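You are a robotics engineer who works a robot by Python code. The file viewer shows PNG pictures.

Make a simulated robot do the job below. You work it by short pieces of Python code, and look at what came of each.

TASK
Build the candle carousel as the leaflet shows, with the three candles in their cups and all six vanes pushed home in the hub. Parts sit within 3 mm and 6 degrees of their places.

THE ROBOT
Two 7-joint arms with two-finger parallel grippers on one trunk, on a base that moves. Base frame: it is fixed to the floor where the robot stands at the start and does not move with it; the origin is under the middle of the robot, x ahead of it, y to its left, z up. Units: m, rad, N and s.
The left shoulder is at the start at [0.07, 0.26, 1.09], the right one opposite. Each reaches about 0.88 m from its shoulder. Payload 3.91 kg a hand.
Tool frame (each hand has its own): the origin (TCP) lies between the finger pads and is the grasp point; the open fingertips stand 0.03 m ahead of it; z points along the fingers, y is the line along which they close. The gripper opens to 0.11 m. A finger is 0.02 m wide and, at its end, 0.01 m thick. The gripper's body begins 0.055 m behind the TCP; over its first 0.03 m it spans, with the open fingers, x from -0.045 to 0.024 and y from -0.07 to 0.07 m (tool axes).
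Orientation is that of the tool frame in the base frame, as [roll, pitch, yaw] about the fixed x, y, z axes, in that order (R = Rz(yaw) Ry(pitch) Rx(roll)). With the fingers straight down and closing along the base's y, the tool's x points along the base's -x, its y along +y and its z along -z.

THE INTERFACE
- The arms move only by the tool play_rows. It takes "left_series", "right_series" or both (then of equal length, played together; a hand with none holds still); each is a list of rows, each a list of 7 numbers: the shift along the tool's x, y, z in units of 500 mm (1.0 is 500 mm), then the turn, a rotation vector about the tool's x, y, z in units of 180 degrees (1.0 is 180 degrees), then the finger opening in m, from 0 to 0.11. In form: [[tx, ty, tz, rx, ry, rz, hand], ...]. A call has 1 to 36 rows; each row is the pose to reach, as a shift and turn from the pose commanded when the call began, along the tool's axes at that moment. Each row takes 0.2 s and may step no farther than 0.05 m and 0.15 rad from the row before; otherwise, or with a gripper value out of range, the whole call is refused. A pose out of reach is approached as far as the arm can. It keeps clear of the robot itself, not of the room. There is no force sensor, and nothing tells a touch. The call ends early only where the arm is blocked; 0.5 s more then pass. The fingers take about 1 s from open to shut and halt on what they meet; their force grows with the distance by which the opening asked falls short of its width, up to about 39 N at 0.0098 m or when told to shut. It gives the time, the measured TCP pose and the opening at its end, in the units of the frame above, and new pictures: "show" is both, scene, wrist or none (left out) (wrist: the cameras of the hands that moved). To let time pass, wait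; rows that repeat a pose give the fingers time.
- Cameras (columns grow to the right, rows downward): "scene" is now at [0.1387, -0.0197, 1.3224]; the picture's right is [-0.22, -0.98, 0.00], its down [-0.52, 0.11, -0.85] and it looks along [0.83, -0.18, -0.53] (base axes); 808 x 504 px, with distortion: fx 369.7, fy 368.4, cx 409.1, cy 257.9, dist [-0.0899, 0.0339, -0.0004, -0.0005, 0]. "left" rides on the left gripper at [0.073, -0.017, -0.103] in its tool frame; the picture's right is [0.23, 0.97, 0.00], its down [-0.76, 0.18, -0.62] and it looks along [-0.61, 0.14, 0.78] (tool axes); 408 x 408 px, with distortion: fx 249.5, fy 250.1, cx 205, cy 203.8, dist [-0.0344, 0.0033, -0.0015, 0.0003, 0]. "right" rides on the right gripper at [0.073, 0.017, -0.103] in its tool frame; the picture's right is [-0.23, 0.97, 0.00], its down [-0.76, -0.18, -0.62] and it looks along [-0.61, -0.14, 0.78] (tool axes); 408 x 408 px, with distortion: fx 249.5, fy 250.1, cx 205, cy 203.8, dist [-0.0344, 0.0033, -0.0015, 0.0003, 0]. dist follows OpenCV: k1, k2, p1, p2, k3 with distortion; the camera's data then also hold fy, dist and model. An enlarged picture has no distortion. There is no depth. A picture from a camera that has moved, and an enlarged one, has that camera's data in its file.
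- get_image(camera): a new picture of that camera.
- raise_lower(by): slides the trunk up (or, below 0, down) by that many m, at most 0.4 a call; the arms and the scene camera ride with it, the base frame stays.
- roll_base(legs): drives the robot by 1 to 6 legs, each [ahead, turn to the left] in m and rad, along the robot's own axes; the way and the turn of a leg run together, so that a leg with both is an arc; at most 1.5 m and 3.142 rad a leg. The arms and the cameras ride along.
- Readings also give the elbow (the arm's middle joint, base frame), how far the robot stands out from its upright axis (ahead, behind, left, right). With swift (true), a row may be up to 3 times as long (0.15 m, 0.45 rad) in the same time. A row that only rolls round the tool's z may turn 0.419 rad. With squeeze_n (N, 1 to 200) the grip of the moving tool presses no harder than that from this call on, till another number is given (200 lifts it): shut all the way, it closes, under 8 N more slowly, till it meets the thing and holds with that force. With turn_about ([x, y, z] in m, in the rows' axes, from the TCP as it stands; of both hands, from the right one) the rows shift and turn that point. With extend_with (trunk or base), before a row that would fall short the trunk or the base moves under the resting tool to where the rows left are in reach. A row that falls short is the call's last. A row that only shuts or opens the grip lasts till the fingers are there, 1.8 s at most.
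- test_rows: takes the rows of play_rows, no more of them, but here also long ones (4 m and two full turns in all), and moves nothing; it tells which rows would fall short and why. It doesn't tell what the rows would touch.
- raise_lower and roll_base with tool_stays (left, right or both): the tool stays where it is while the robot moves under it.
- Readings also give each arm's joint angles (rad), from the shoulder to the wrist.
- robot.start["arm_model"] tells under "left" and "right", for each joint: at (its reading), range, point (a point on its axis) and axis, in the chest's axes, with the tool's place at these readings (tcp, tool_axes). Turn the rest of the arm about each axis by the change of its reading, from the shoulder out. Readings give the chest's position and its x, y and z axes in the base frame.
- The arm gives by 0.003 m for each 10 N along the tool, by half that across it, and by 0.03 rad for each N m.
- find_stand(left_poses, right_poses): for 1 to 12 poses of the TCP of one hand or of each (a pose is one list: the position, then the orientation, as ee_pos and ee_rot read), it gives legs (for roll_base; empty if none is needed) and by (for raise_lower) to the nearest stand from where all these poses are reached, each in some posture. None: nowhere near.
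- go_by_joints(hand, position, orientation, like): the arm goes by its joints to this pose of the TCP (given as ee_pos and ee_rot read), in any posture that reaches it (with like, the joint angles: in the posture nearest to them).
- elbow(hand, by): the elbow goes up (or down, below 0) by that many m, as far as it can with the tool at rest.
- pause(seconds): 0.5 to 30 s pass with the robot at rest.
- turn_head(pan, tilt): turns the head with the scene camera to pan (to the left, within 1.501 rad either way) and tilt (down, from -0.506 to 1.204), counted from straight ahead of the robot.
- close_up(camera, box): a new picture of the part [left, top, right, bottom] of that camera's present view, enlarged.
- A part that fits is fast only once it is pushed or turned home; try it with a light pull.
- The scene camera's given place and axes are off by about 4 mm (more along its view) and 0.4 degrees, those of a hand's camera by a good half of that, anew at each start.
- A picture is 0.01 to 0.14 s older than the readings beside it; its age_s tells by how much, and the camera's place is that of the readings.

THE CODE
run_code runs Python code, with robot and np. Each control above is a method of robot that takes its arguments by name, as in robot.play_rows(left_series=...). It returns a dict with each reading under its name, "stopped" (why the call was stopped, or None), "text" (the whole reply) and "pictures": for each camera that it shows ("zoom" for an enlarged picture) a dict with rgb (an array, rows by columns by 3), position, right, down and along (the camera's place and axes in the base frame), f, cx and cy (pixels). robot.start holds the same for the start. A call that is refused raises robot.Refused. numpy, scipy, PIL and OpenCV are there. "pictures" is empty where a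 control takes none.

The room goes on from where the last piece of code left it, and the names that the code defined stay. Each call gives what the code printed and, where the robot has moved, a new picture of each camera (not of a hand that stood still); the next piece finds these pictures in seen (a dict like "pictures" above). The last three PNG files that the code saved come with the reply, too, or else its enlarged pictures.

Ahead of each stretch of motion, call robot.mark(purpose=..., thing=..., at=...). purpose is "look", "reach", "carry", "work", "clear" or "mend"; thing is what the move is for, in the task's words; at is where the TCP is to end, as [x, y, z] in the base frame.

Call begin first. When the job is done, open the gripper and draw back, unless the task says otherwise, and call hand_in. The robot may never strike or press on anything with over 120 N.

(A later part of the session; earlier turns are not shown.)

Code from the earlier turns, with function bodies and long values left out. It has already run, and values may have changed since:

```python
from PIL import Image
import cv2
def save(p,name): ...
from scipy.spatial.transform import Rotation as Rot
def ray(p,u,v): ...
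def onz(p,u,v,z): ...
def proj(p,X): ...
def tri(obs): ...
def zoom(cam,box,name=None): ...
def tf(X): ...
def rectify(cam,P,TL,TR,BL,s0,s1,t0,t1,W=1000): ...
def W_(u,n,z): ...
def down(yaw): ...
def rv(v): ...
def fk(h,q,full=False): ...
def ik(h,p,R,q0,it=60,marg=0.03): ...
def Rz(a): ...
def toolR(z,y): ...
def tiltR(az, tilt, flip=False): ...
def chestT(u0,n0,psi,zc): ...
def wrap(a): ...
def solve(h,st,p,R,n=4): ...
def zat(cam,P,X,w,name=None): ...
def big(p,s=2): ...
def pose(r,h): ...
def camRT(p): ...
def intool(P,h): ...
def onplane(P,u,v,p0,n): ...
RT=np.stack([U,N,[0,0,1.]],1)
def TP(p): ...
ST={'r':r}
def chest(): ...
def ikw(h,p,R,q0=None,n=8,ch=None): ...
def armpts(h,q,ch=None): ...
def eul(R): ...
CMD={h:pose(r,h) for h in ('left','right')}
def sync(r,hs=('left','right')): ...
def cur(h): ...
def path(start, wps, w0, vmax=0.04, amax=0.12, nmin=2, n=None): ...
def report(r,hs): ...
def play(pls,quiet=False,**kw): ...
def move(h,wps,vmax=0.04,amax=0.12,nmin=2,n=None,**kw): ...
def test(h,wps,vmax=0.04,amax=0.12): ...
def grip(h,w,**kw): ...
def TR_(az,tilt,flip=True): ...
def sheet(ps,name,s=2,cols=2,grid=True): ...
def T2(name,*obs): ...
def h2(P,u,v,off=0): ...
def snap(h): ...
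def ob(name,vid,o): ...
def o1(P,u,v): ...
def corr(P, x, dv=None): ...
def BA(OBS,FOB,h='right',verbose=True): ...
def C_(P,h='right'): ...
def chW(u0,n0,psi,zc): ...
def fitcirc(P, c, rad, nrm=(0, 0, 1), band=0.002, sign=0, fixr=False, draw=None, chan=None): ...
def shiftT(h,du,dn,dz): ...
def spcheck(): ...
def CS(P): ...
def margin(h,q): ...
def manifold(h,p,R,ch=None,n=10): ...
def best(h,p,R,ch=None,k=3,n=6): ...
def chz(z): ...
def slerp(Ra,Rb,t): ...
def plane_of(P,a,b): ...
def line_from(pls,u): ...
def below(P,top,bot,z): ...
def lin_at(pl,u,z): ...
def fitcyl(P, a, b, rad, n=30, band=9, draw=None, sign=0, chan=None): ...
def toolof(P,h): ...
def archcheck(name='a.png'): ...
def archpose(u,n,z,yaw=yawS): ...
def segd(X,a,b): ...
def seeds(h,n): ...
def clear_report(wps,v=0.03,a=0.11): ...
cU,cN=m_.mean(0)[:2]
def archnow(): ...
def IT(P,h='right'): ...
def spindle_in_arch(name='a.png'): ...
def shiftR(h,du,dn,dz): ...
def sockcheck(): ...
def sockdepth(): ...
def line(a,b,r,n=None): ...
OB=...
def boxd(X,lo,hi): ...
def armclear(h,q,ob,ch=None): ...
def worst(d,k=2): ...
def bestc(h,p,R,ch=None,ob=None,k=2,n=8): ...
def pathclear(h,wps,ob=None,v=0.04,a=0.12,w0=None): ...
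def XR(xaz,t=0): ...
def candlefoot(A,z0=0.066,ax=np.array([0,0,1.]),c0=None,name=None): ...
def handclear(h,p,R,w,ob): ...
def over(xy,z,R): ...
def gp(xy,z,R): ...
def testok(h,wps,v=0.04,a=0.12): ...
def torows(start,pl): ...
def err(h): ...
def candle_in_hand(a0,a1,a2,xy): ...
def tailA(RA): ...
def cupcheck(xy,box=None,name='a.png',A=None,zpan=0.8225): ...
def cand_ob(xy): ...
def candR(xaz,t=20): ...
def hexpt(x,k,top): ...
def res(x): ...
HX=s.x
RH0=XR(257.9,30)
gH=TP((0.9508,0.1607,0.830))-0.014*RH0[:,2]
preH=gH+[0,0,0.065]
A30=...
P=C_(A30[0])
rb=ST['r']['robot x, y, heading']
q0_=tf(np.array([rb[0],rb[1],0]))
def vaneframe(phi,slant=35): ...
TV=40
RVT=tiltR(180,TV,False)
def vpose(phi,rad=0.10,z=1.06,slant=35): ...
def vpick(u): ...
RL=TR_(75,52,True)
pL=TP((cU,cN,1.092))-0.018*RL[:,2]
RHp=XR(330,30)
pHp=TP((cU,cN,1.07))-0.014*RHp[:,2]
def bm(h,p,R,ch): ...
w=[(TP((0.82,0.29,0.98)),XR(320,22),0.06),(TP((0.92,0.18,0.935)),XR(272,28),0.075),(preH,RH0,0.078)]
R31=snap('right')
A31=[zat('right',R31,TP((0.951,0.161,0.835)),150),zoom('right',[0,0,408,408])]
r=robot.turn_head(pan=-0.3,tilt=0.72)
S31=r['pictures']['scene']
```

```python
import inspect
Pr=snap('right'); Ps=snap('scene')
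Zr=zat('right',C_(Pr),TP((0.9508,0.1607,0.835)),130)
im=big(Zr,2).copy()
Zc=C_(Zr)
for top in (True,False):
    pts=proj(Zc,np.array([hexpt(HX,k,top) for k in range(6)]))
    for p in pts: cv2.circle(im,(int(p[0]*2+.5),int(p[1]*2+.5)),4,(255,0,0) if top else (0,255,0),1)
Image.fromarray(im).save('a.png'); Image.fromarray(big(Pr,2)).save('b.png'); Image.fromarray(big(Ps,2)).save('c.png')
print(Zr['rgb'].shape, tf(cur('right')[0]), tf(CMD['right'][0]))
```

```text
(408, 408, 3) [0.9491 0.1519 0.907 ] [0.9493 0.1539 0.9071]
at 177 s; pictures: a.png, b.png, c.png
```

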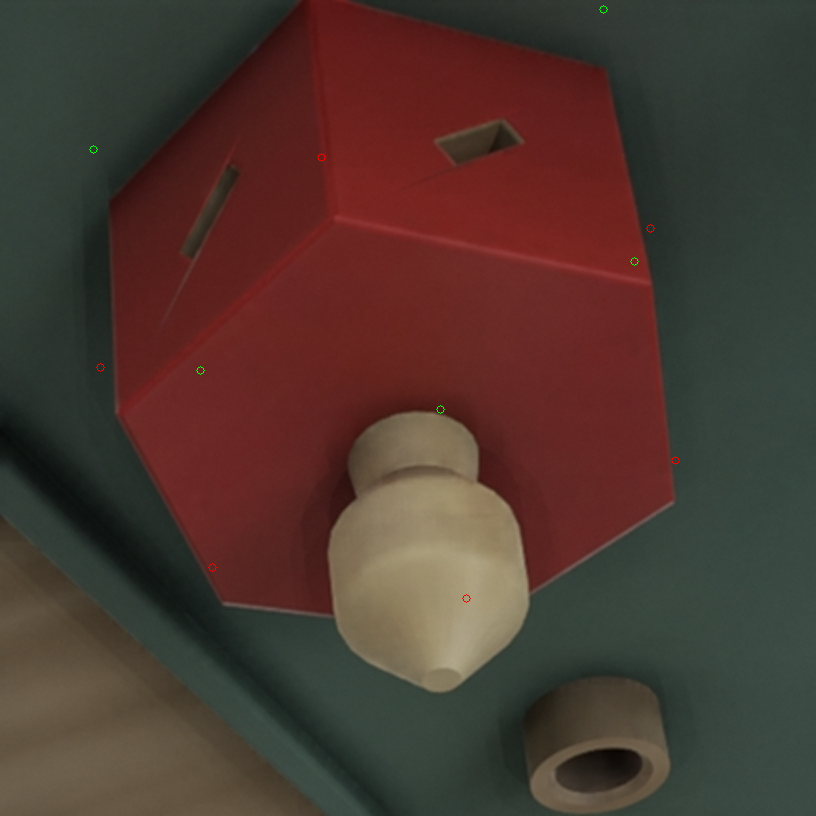

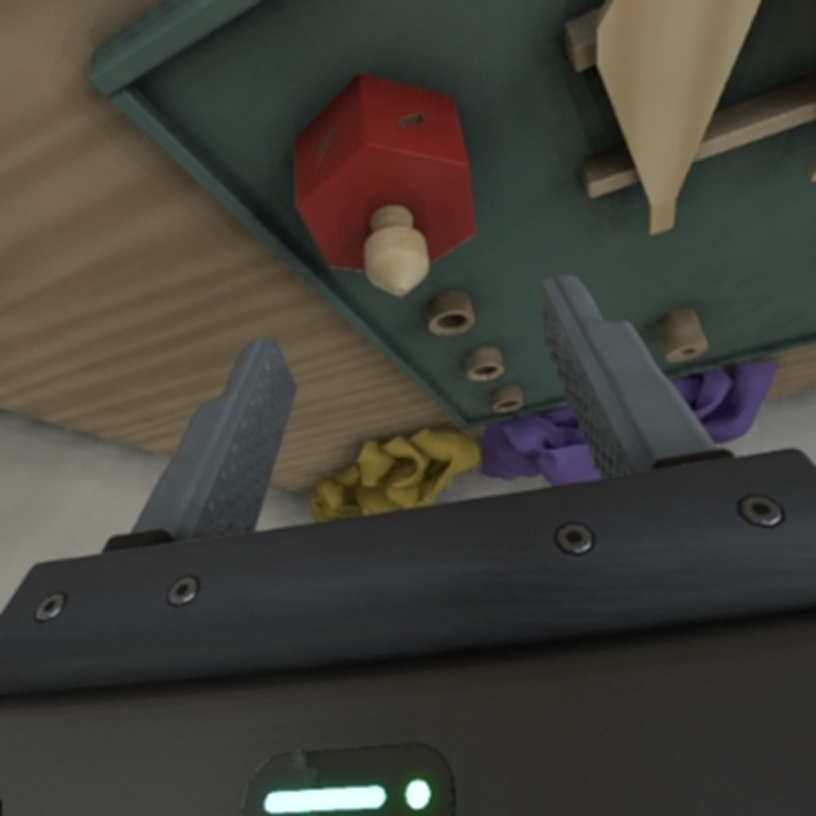

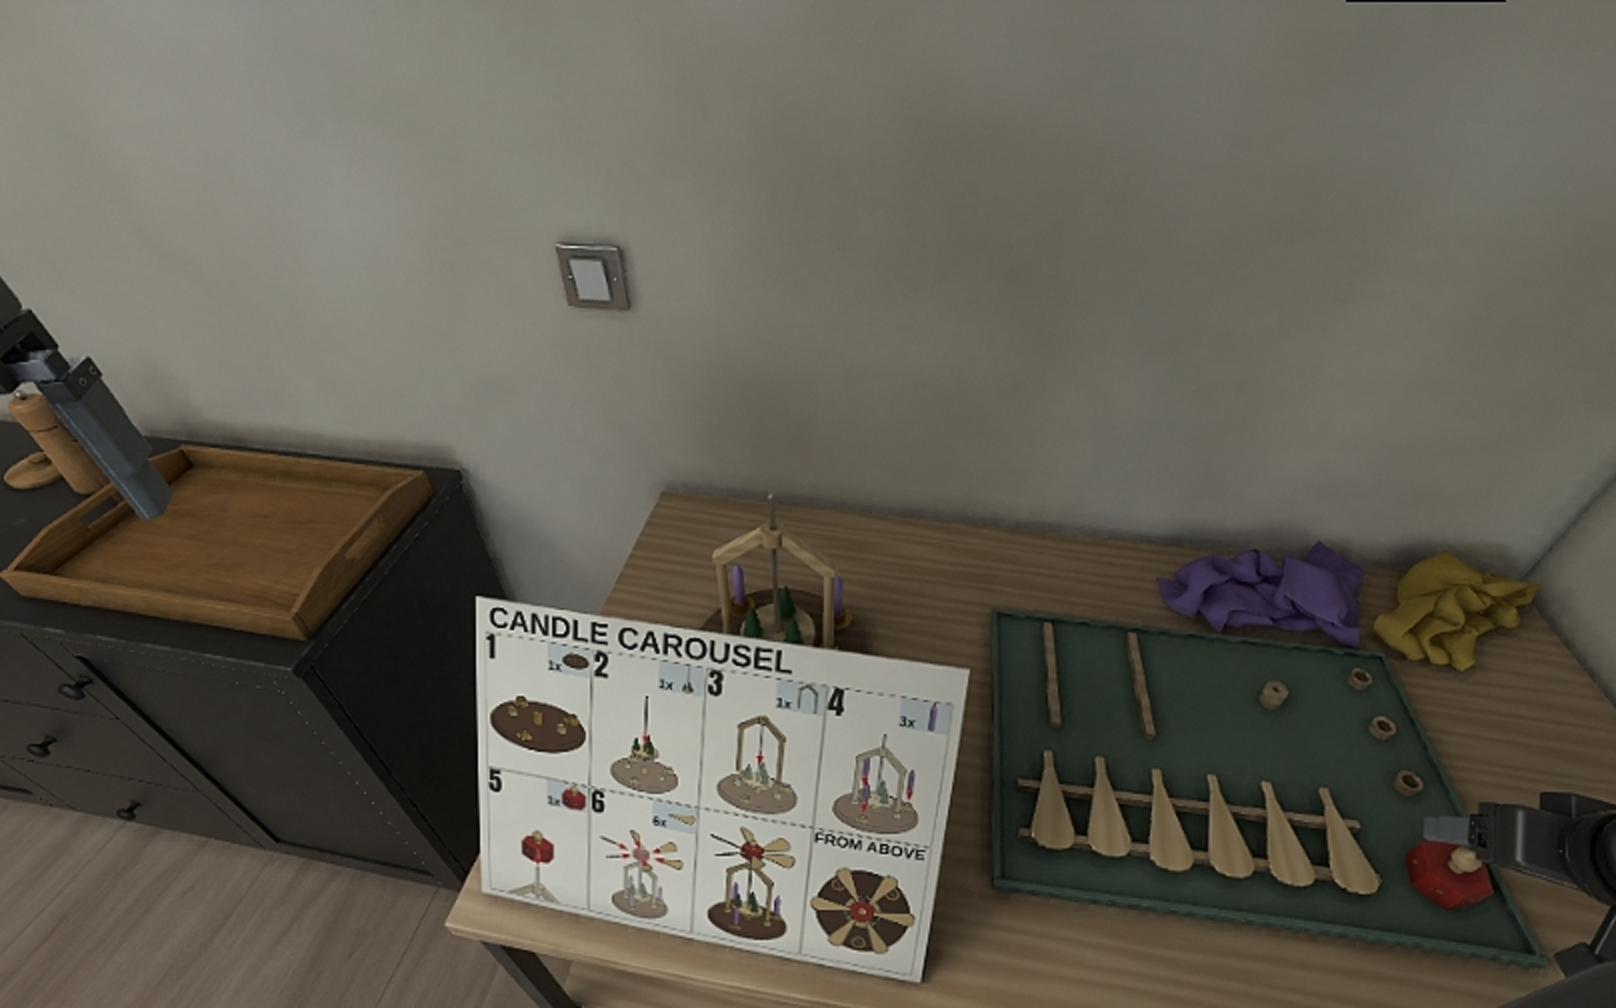

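```python
from scipy.optimize import least_squares
Zs=zat('scene',CS(Ps),TP((0.9508,0.1607,0.835)),90)
Image.fromarray(big(Zs,2)).save('b.png')
ob=[(3,True,335,217),(4,True,651,283),(5,True,675,502),(1,True,224,604),(2,True,119,414),(3,False,308,-3),(4,False,605,70),(2,False,110,204)]
for k in range(6): print(k, proj(Zc,hexpt(HX,k,True))*2)
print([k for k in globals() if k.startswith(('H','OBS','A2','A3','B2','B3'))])
```

```text
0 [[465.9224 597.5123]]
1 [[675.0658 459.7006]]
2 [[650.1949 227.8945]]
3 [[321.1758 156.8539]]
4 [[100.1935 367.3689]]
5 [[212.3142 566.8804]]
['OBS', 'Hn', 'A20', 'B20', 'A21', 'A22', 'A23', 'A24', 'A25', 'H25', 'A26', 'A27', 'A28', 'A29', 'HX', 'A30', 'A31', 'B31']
at 177 s; pictures: b.png
```

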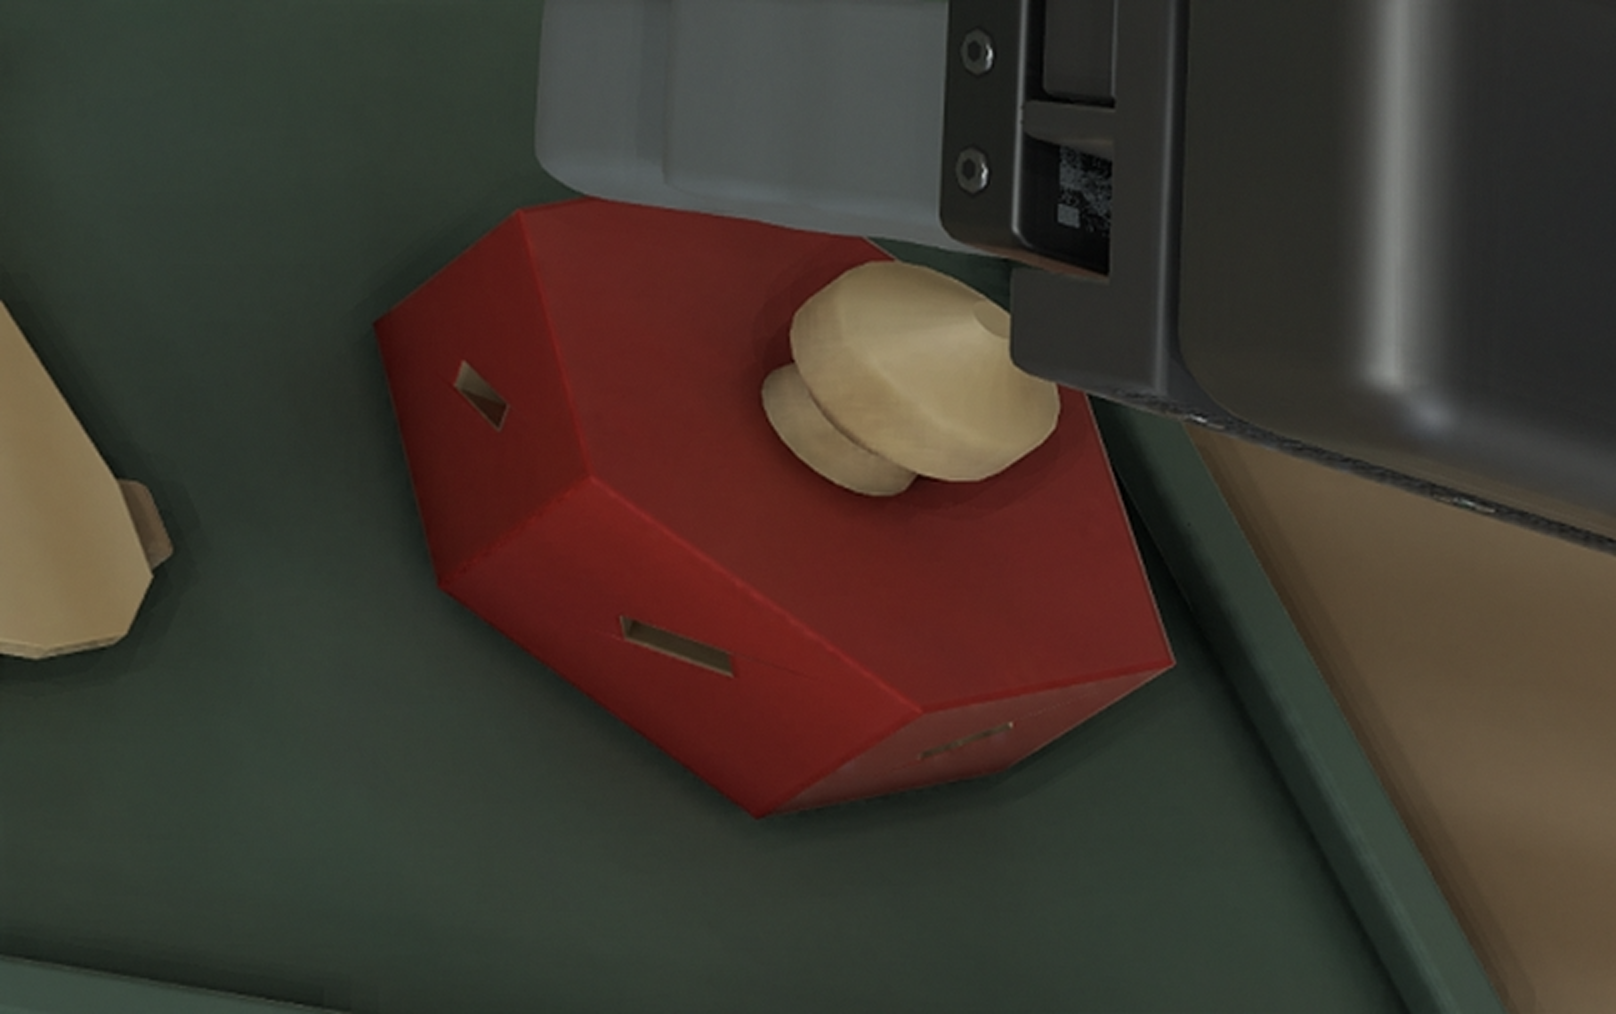

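```python
Zsc=CS(Zs)
obr=[(3,True,335,217),(2,True,651,283),(1,True,675,502),(5,True,224,604),(4,True,119,414),(3,False,308,-3),(2,False,605,70),(4,False,110,204)]
obs_=[(2,True,590,474),(1,True,520,211),(3,True,921,713),(4,True,1174,663),(1,False,374,323),(2,False,441,587),(3,False,757,819),(4,False,1003,771)]
def res(x,sets):
    r=[]
    for P,ob,w in sets:
        for k,t,u,v in ob: r+=list((proj(P,hexpt(x,k,t))[0]-np.array([u/2-.25,v/2-.25]))*w)
    return np.array(r)
s=least_squares(res,HX,args=([(Zc,obr,1),(Zsc,obs_,1)],));print(s.x,np.degrees(s.x[3]),np.round(s.fun,1))
# right only with the floor fixed
for zf in (0.806,0.808,0.810):
    f=lambda y:np.r_[res(y,[(Zc,obr,1)]),(y[2]-y[5]-zf)*1e5]
    s1=least_squares(f,HX);print(zf,s1.x,np.degrees(s1.x[3]),np.round(s1.fun,1))
    f=lambda y:np.r_[res(y,[(Zsc,obs_,1)]),(y[2]-y[5]-zf)*1e5]
    s2=least_squares(f,HX);print(' scene',s2.x,np.degrees(s2.x[3]),np.round(s2.fun,1))
```

```text
[0.9532 0.1666 0.8373 1.3511 0.0314 0.0291] 77.41506490286079 [ 0.1 11.3 -1.9 10.3 -2.8  6.4 -0.4  4.7  0.5  8.1  1.3 11.8 -0.7 12.5  0.9  9.3 -8.  10.7 -7.4  8.2 -6.5 10.9 -4.4 12.7 -4.8  8.  -7.   8.  -4.9
  9.8 -2.5 11. ]
0.806 [0.9527 0.1662 0.8358 1.3576 0.0318 0.0298] 77.78722905965067 [-0.5  0.8  0.1  0.2 -0.1 -1.   0.  -0.9 -0.5  0.6  0.5 -0.6  0.6  0.5 -0.1 -0.  -0. ]
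 scene [0.9569 0.17   0.8359 1.3573 0.0312 0.0299] 77.76746507606451 [-0.1  0.9 -0.5 -0.3  0.2 -0.9  0.3  0.3  0.5  0.9 -0.9 -0.3  0.  -0.6  0.3  0.   0. ]
0.808 [0.952  0.1645 0.8374 1.3576 0.0314 0.0294] 77.78722908655394 [-0.5  0.8  0.1  0.2 -0.1 -1.   0.  -0.9 -0.5  0.6  0.5 -0.6  0.6  0.5 -0.1 -0.  -0. ]
 scene [0.9553 0.169  0.8378 1.3573 0.0311 0.0298] 77.76746506880032 [-0.1  0.9 -0.5 -0.3  0.2 -0.9  0.3  0.3  0.5  0.9 -0.9 -0.3  0.  -0.6  0.3  0.   0. ]
0.81 [0.9514 0.1629 0.839  1.3576 0.0309 0.029 ] 77.78722902250767 [-0.5  0.8  0.1  0.2 -0.1 -1.   0.  -0.9 -0.5  0.6  0.5 -0.6  0.6  0.5 -0.1 -0.  -0. ]
 scene [0.9537 0.1679 0.8397 1.3573 0.0311 0.0297] 77.7674651152861 [-0.1  0.9 -0.5 -0.3  0.2 -0.9  0.3  0.3  0.5  0.9 -0.9 -0.3  0.  -0.6  0.3  0.   0. ]
at 177 s; pictures: none, as the robot has not moved
```

```python
HX=np.array([0.952,0.1645,0.8376,1.3576,0.0313,0.0296])
Zt=zat('scene',CS(Ps),TP((cU,cN,1.045)),70); Image.fromarray(big(Zt,1.5)).save('a.png')
Zl=zoom('scene',[235,380,365,461]); Image.fromarray(big(Zl,1.8)).save('b.png')
Zl2=zoom('scene',[345,400,475,481]); Image.fromarray(big(Zl2,1.8)).save('c.png')
```

```text
at 177 s; pictures: a.png, b.png, c.png
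```

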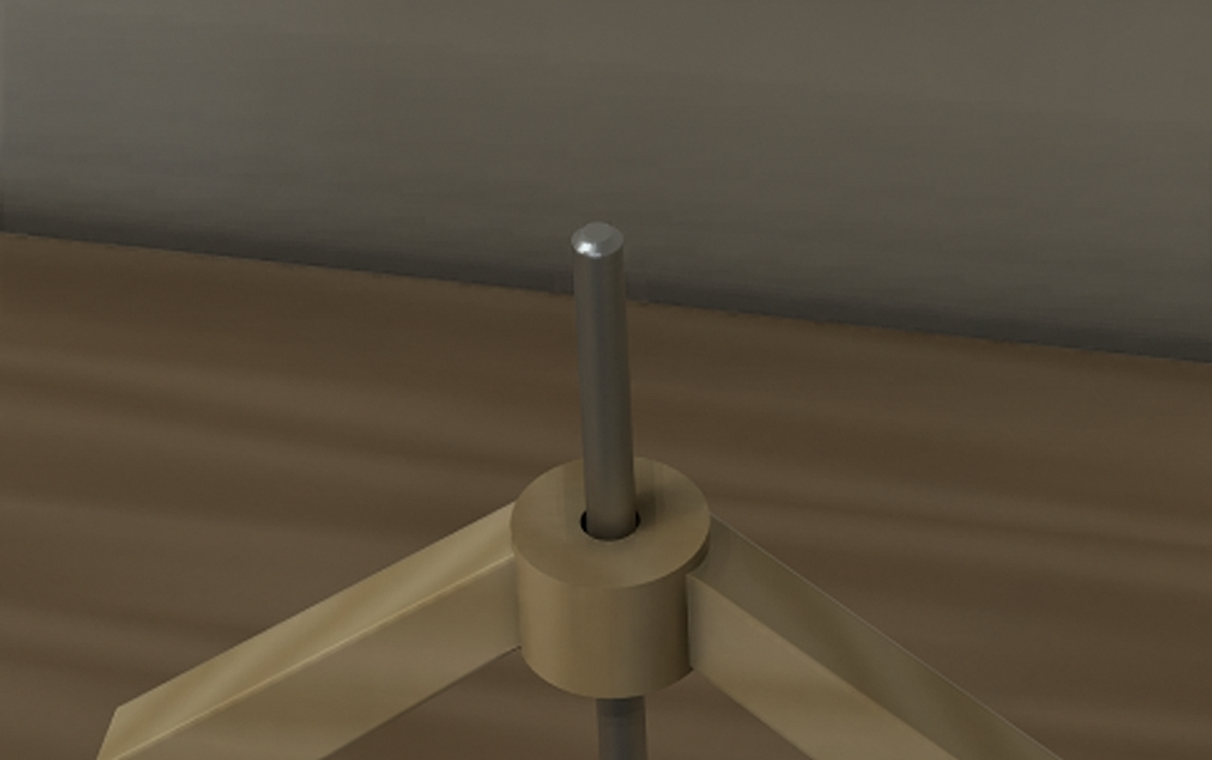

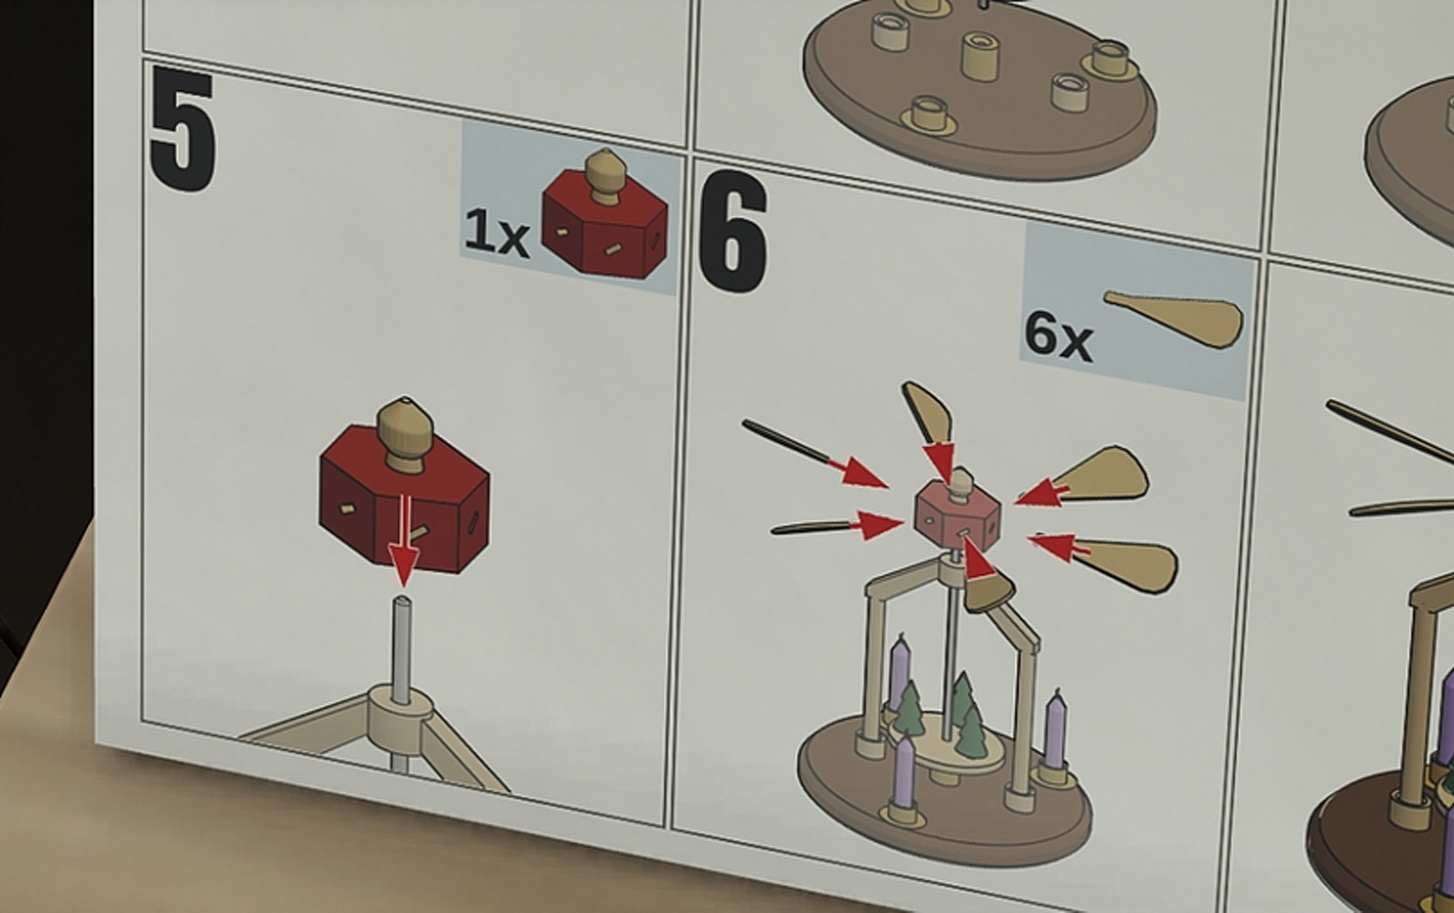

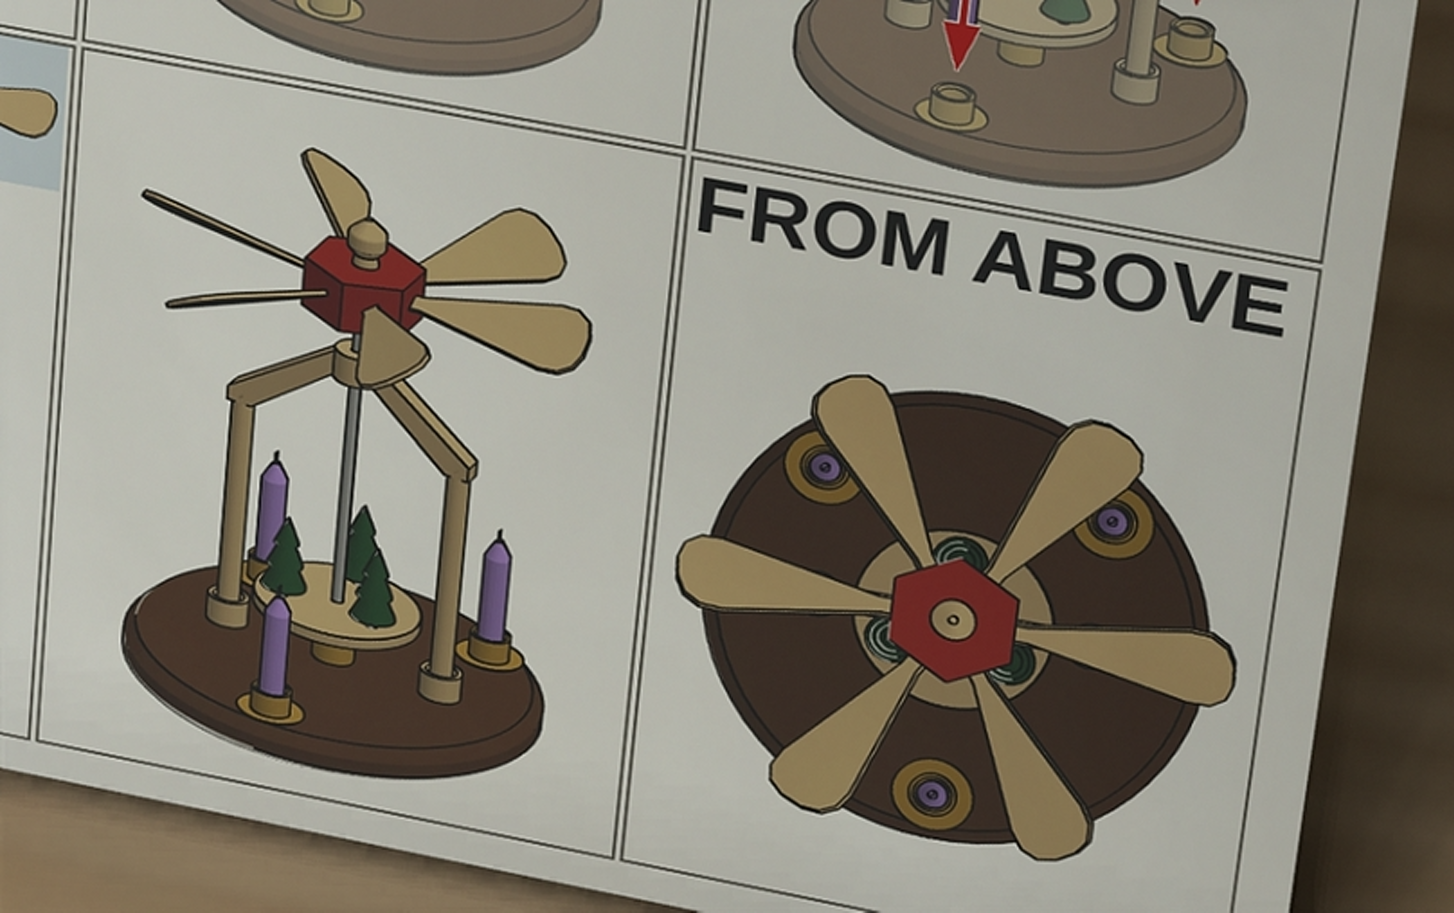

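```python
RH0=XR(257.8,30)
gH=TP((0.952,0.1645,0.830))-0.014*RH0[:,2]
print(tf(gH), testok('right',[(gH,RH0)]))
robot.mark(purpose='reach',thing='hub',at=list(map(float,gH)))
move('right',[(gH,RH0,0.074)],vmax=0.018)
r=play({'right':[(gH,RH0,0.0)]*4})
Pr=snap('right');Image.fromarray(big(Pr,2)).save('a.png')
Ps=snap('scene');Zs=zat('scene',CS(Ps),TP((0.952,0.1645,0.835)),110);Image.fromarray(big(Zs,1.5)).save('b.png')
```

```text
[0.9505 0.1577 0.8421] True
["right joints allow a turn about the tool's z of: [0.873, -5.061]"]
right t=178.9 tcp [0.9511 0.1564 0.8415] err mm [ 0.6 -1.2 -0.6] deg [ 0.12  0.16 -0.02] w 0.0738 q [ 1.29  1.69 -2.58  1.74  0.18 -0.4   2.05] chest z 1.317 stopped None
["right joints allow a turn about the tool's z of: [0.873, -5.061]"]
right t=180.3 tcp [0.9512 0.1565 0.8418] err mm [ 0.7 -1.2 -0.3] deg [ 0.12  0.16 -0.02] w 0.0535 q [ 1.29  1.69 -2.58  1.74  0.18 -0.4   2.05] chest z 1.3174 stopped None
at 180 s; pictures: scene, right, a.png, b.png
```

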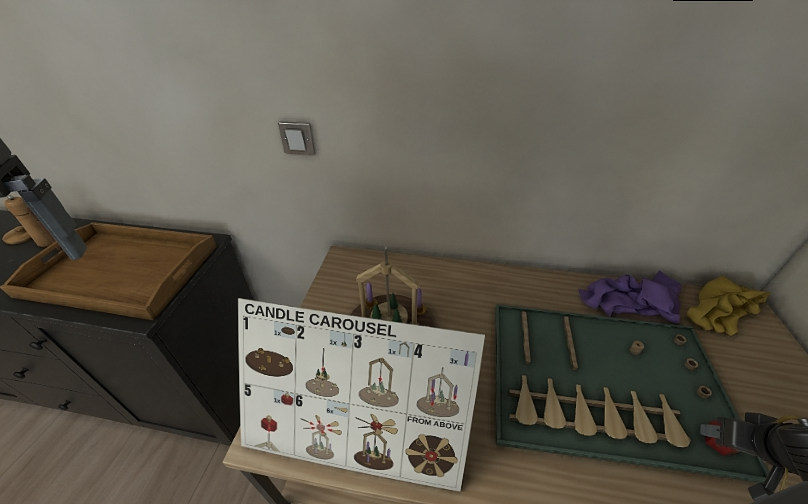

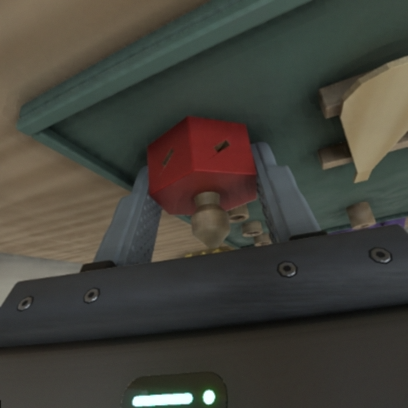

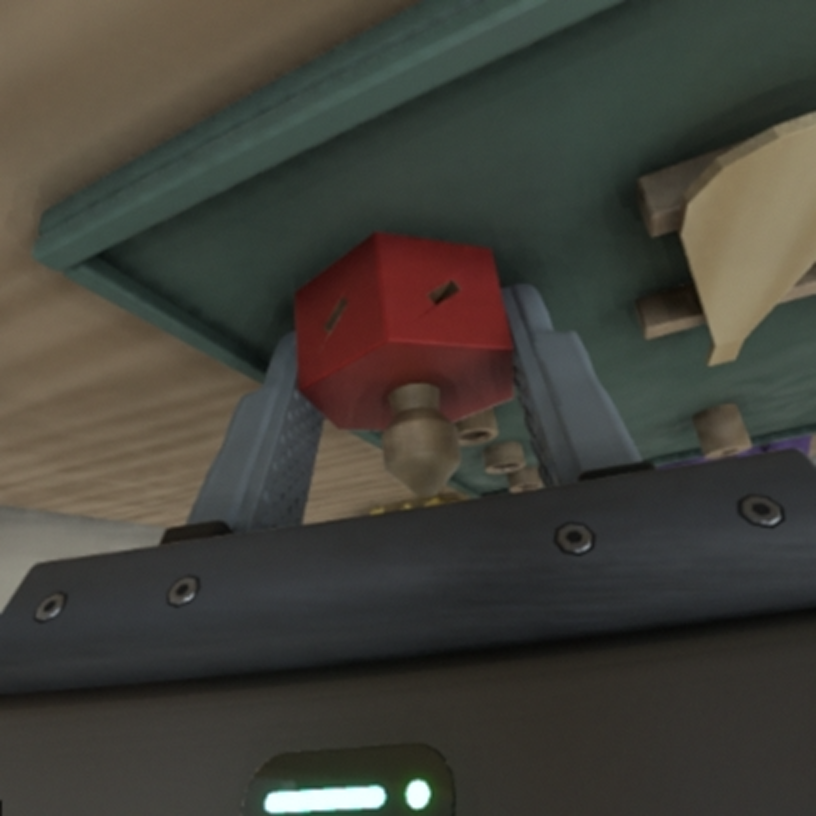

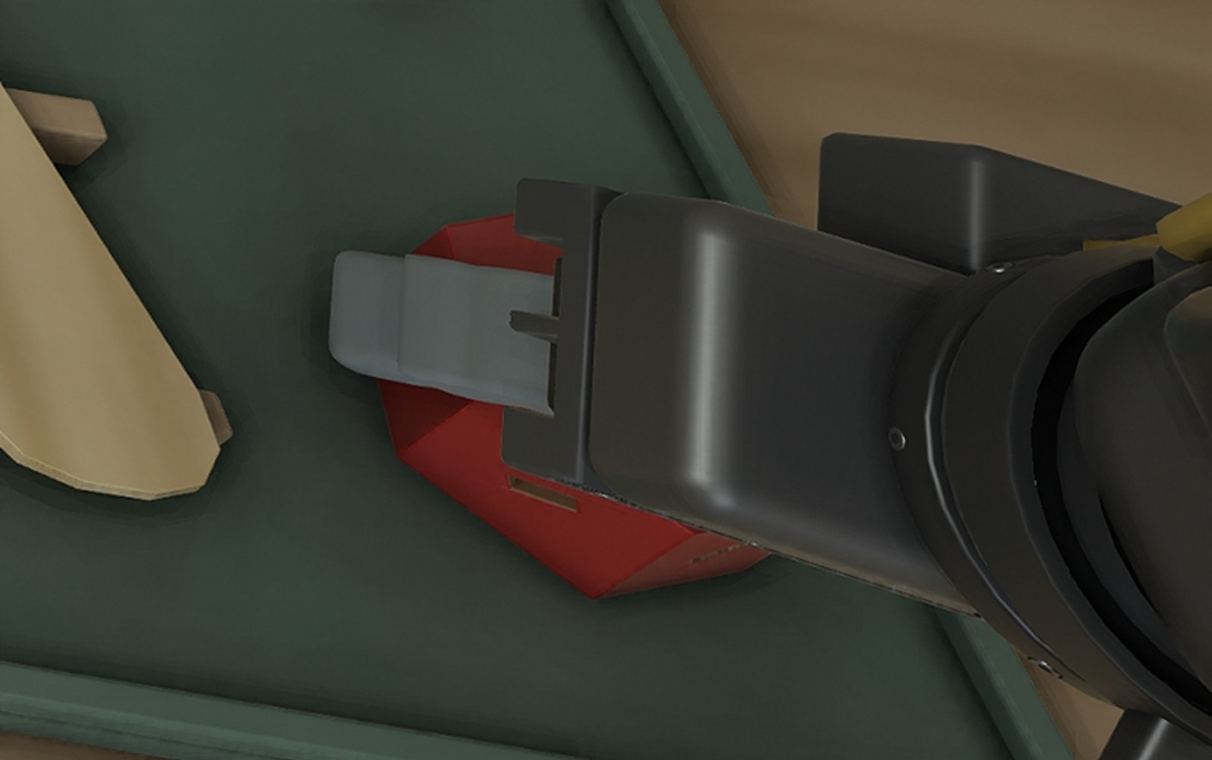

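```python
Zh0=zoom('right',[135,105,275,245])
RH1=XR(315,30)
offH=RH0.T@(gH-TP((0.952,0.1645,0.808)))   # TCP relative to the hub's bottom centre, tool axes
def hubpose(u,n,zb,R): return TP((u,n,zb))+R@offH,R
wl=(gH+np.array([0,0,0.05]),RH0)
wps=[wl,hubpose(0.80,0.24,1.0,XR(275,30)),hubpose(0.50,0.33,1.10,XR(302,30)),hubpose(cU+0.03,cN,1.10,RH1),hubpose(cU,cN,1.08,RH1)]
print(testok('right',wps))
robot.mark(purpose='carry',thing='hub',at=list(map(float,wps[-1][0])))
move('right',[wl],vmax=0.014)
Zh1=zoom('right',[135,105,275,245]); sheet([Zh0,Zh1],'a.png')
```

```text
True
["right joints allow a turn about the tool's z of: [1.047, -5.061]"]
right t=181.9 tcp [0.9512 0.1567 0.8933] err mm [ 0.7 -1.   1.2] deg [-0.02  0.08 -0.08] w 0.0535 q [ 1.2   1.85 -2.28  1.86 -0.02 -0.4   1.99] chest z 1.32 stopped None
at 182 s; pictures: scene, right, a.png
```

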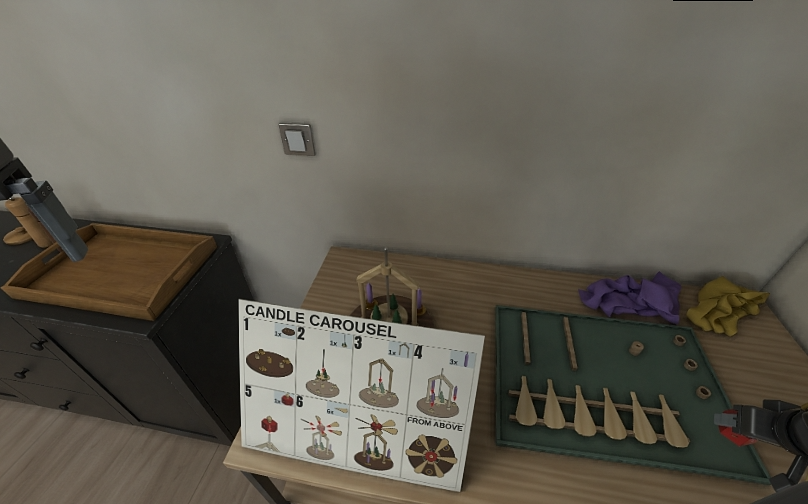

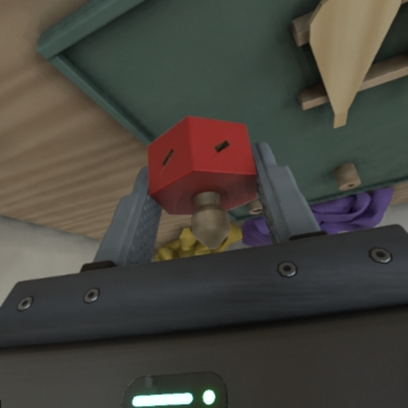

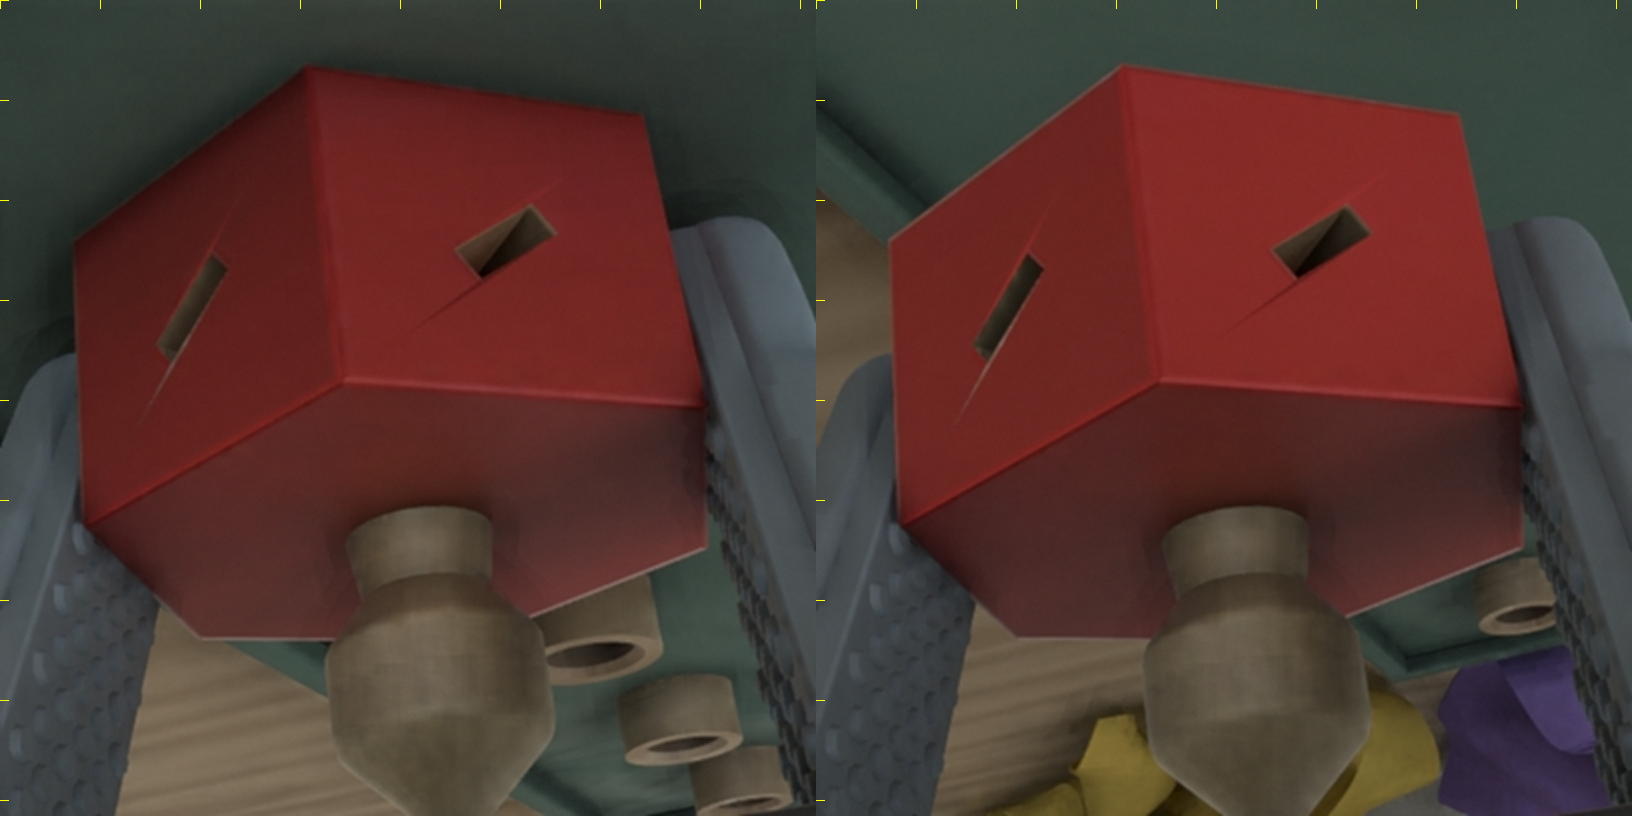

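```python
def hexloc(k,top,Rr=0.0313,Hh=0.0296): a=k*np.pi/3;return np.array([Rr*np.cos(a),Rr*np.sin(a),Hh if top else 0])
obh=[(3,1,344,381),(2,1,706,407),(1,1,707,547),(5,1,201,638),(4,1,86,527),(3,0,308,66),(2,0,644,115),(4,0,74,242)]
Zi=IT(Zh1)
Rh_t0=RH0.T@RT@Rot.from_euler('z',HX[3]).as_matrix()
def f(x,Rr):
    R=rv(x[3:6])@Rh_t0
    return np.concatenate([proj(Zi,x[:3]+R@hexloc(k,t,Rr,x[6]))[0]-[u/2-.25,v/2-.25] for k,t,u,v in obh])
for Rr in (0.031,0.03118,0.0315,0.03175):
    s=least_squares(f,np.r_[-offH,0,0,0,0.03],args=(Rr,));print(Rr,np.round(s.x[:3]*1e3,2),np.round(np.degrees(s.x[3:6]),2),s.x[6],np.round(s.fun,1))
print(-offH)
pathclear('right',wps[1:])
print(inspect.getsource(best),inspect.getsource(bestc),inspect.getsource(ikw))
```

```text
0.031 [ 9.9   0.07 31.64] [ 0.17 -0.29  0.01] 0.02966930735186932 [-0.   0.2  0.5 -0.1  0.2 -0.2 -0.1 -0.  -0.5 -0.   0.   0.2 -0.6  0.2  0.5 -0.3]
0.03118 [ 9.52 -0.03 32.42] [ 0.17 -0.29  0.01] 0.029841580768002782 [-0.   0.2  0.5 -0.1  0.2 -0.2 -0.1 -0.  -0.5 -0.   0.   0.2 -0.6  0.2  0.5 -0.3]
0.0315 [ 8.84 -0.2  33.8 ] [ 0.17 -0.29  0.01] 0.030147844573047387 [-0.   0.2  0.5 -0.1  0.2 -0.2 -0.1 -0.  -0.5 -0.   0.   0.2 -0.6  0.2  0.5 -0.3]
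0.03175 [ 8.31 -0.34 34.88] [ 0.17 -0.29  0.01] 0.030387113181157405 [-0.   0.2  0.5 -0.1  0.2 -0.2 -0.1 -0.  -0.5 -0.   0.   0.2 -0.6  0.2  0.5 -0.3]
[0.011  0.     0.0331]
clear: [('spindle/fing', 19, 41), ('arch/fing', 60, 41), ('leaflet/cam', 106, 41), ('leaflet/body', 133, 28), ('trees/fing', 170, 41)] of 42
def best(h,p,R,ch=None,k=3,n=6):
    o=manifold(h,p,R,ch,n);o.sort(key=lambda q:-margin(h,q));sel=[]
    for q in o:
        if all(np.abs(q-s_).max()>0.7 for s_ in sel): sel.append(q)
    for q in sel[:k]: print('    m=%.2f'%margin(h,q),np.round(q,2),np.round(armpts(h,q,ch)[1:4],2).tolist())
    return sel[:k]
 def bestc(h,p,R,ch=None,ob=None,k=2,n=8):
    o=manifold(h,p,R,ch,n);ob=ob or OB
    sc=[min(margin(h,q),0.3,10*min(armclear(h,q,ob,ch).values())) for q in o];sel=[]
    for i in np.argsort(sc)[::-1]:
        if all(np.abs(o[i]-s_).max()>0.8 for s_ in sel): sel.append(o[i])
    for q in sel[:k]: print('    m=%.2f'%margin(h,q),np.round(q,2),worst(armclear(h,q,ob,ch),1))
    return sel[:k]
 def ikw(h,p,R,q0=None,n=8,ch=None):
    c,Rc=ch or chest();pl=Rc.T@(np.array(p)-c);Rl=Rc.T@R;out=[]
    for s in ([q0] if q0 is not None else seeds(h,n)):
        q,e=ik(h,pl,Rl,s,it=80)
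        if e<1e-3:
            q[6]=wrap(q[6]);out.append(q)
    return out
at 182 s; pictures: none, as the robot has not moved
```

```python
s=least_squares(f,np.r_[-offH,0,0,0,0.03],args=(0.03118,))
hubT=(s.x[:3].copy(),rv(s.x[3:6])@Rh_t0)
offH=-hubT[0]
wps=[hubpose(0.80,0.24,1.0,XR(275,30)),hubpose(0.50,0.33,1.10,XR(302,30)),hubpose(cU+0.035,cN,1.098,RH1),hubpose(cU,cN,1.08,RH1)]
print(testok('right',wps))
robot.mark(purpose='carry',thing='hub',at=list(map(float,wps[-1][0])))
r=move('right',wps,vmax=0.04)
Pr=snap('right');Ps=snap('scene')
Zr=zoom('right',[125,55,285,215]);Image.fromarray(big(Zr,2)).save('a.png')
Zs=zat('scene',CS(Ps),TP((cU,cN,1.07)),80);Image.fromarray(big(Zs,2)).save('b.png')
```

```text
True
["right joints allow a turn about the tool's z of: [0.873, -5.585]"]
right t=186.9 tcp [0.2623 0.3402 1.1124] err mm [-0.6 -1.9 -0.4] deg [0.12 0.16 0.05] w 0.0535 q [ 1.69  0.45 -1.67  1.48 -1.13 -0.23  2.25] chest z 1.315 stopped None
at 187 s; pictures: scene, right, a.png, b.png
```

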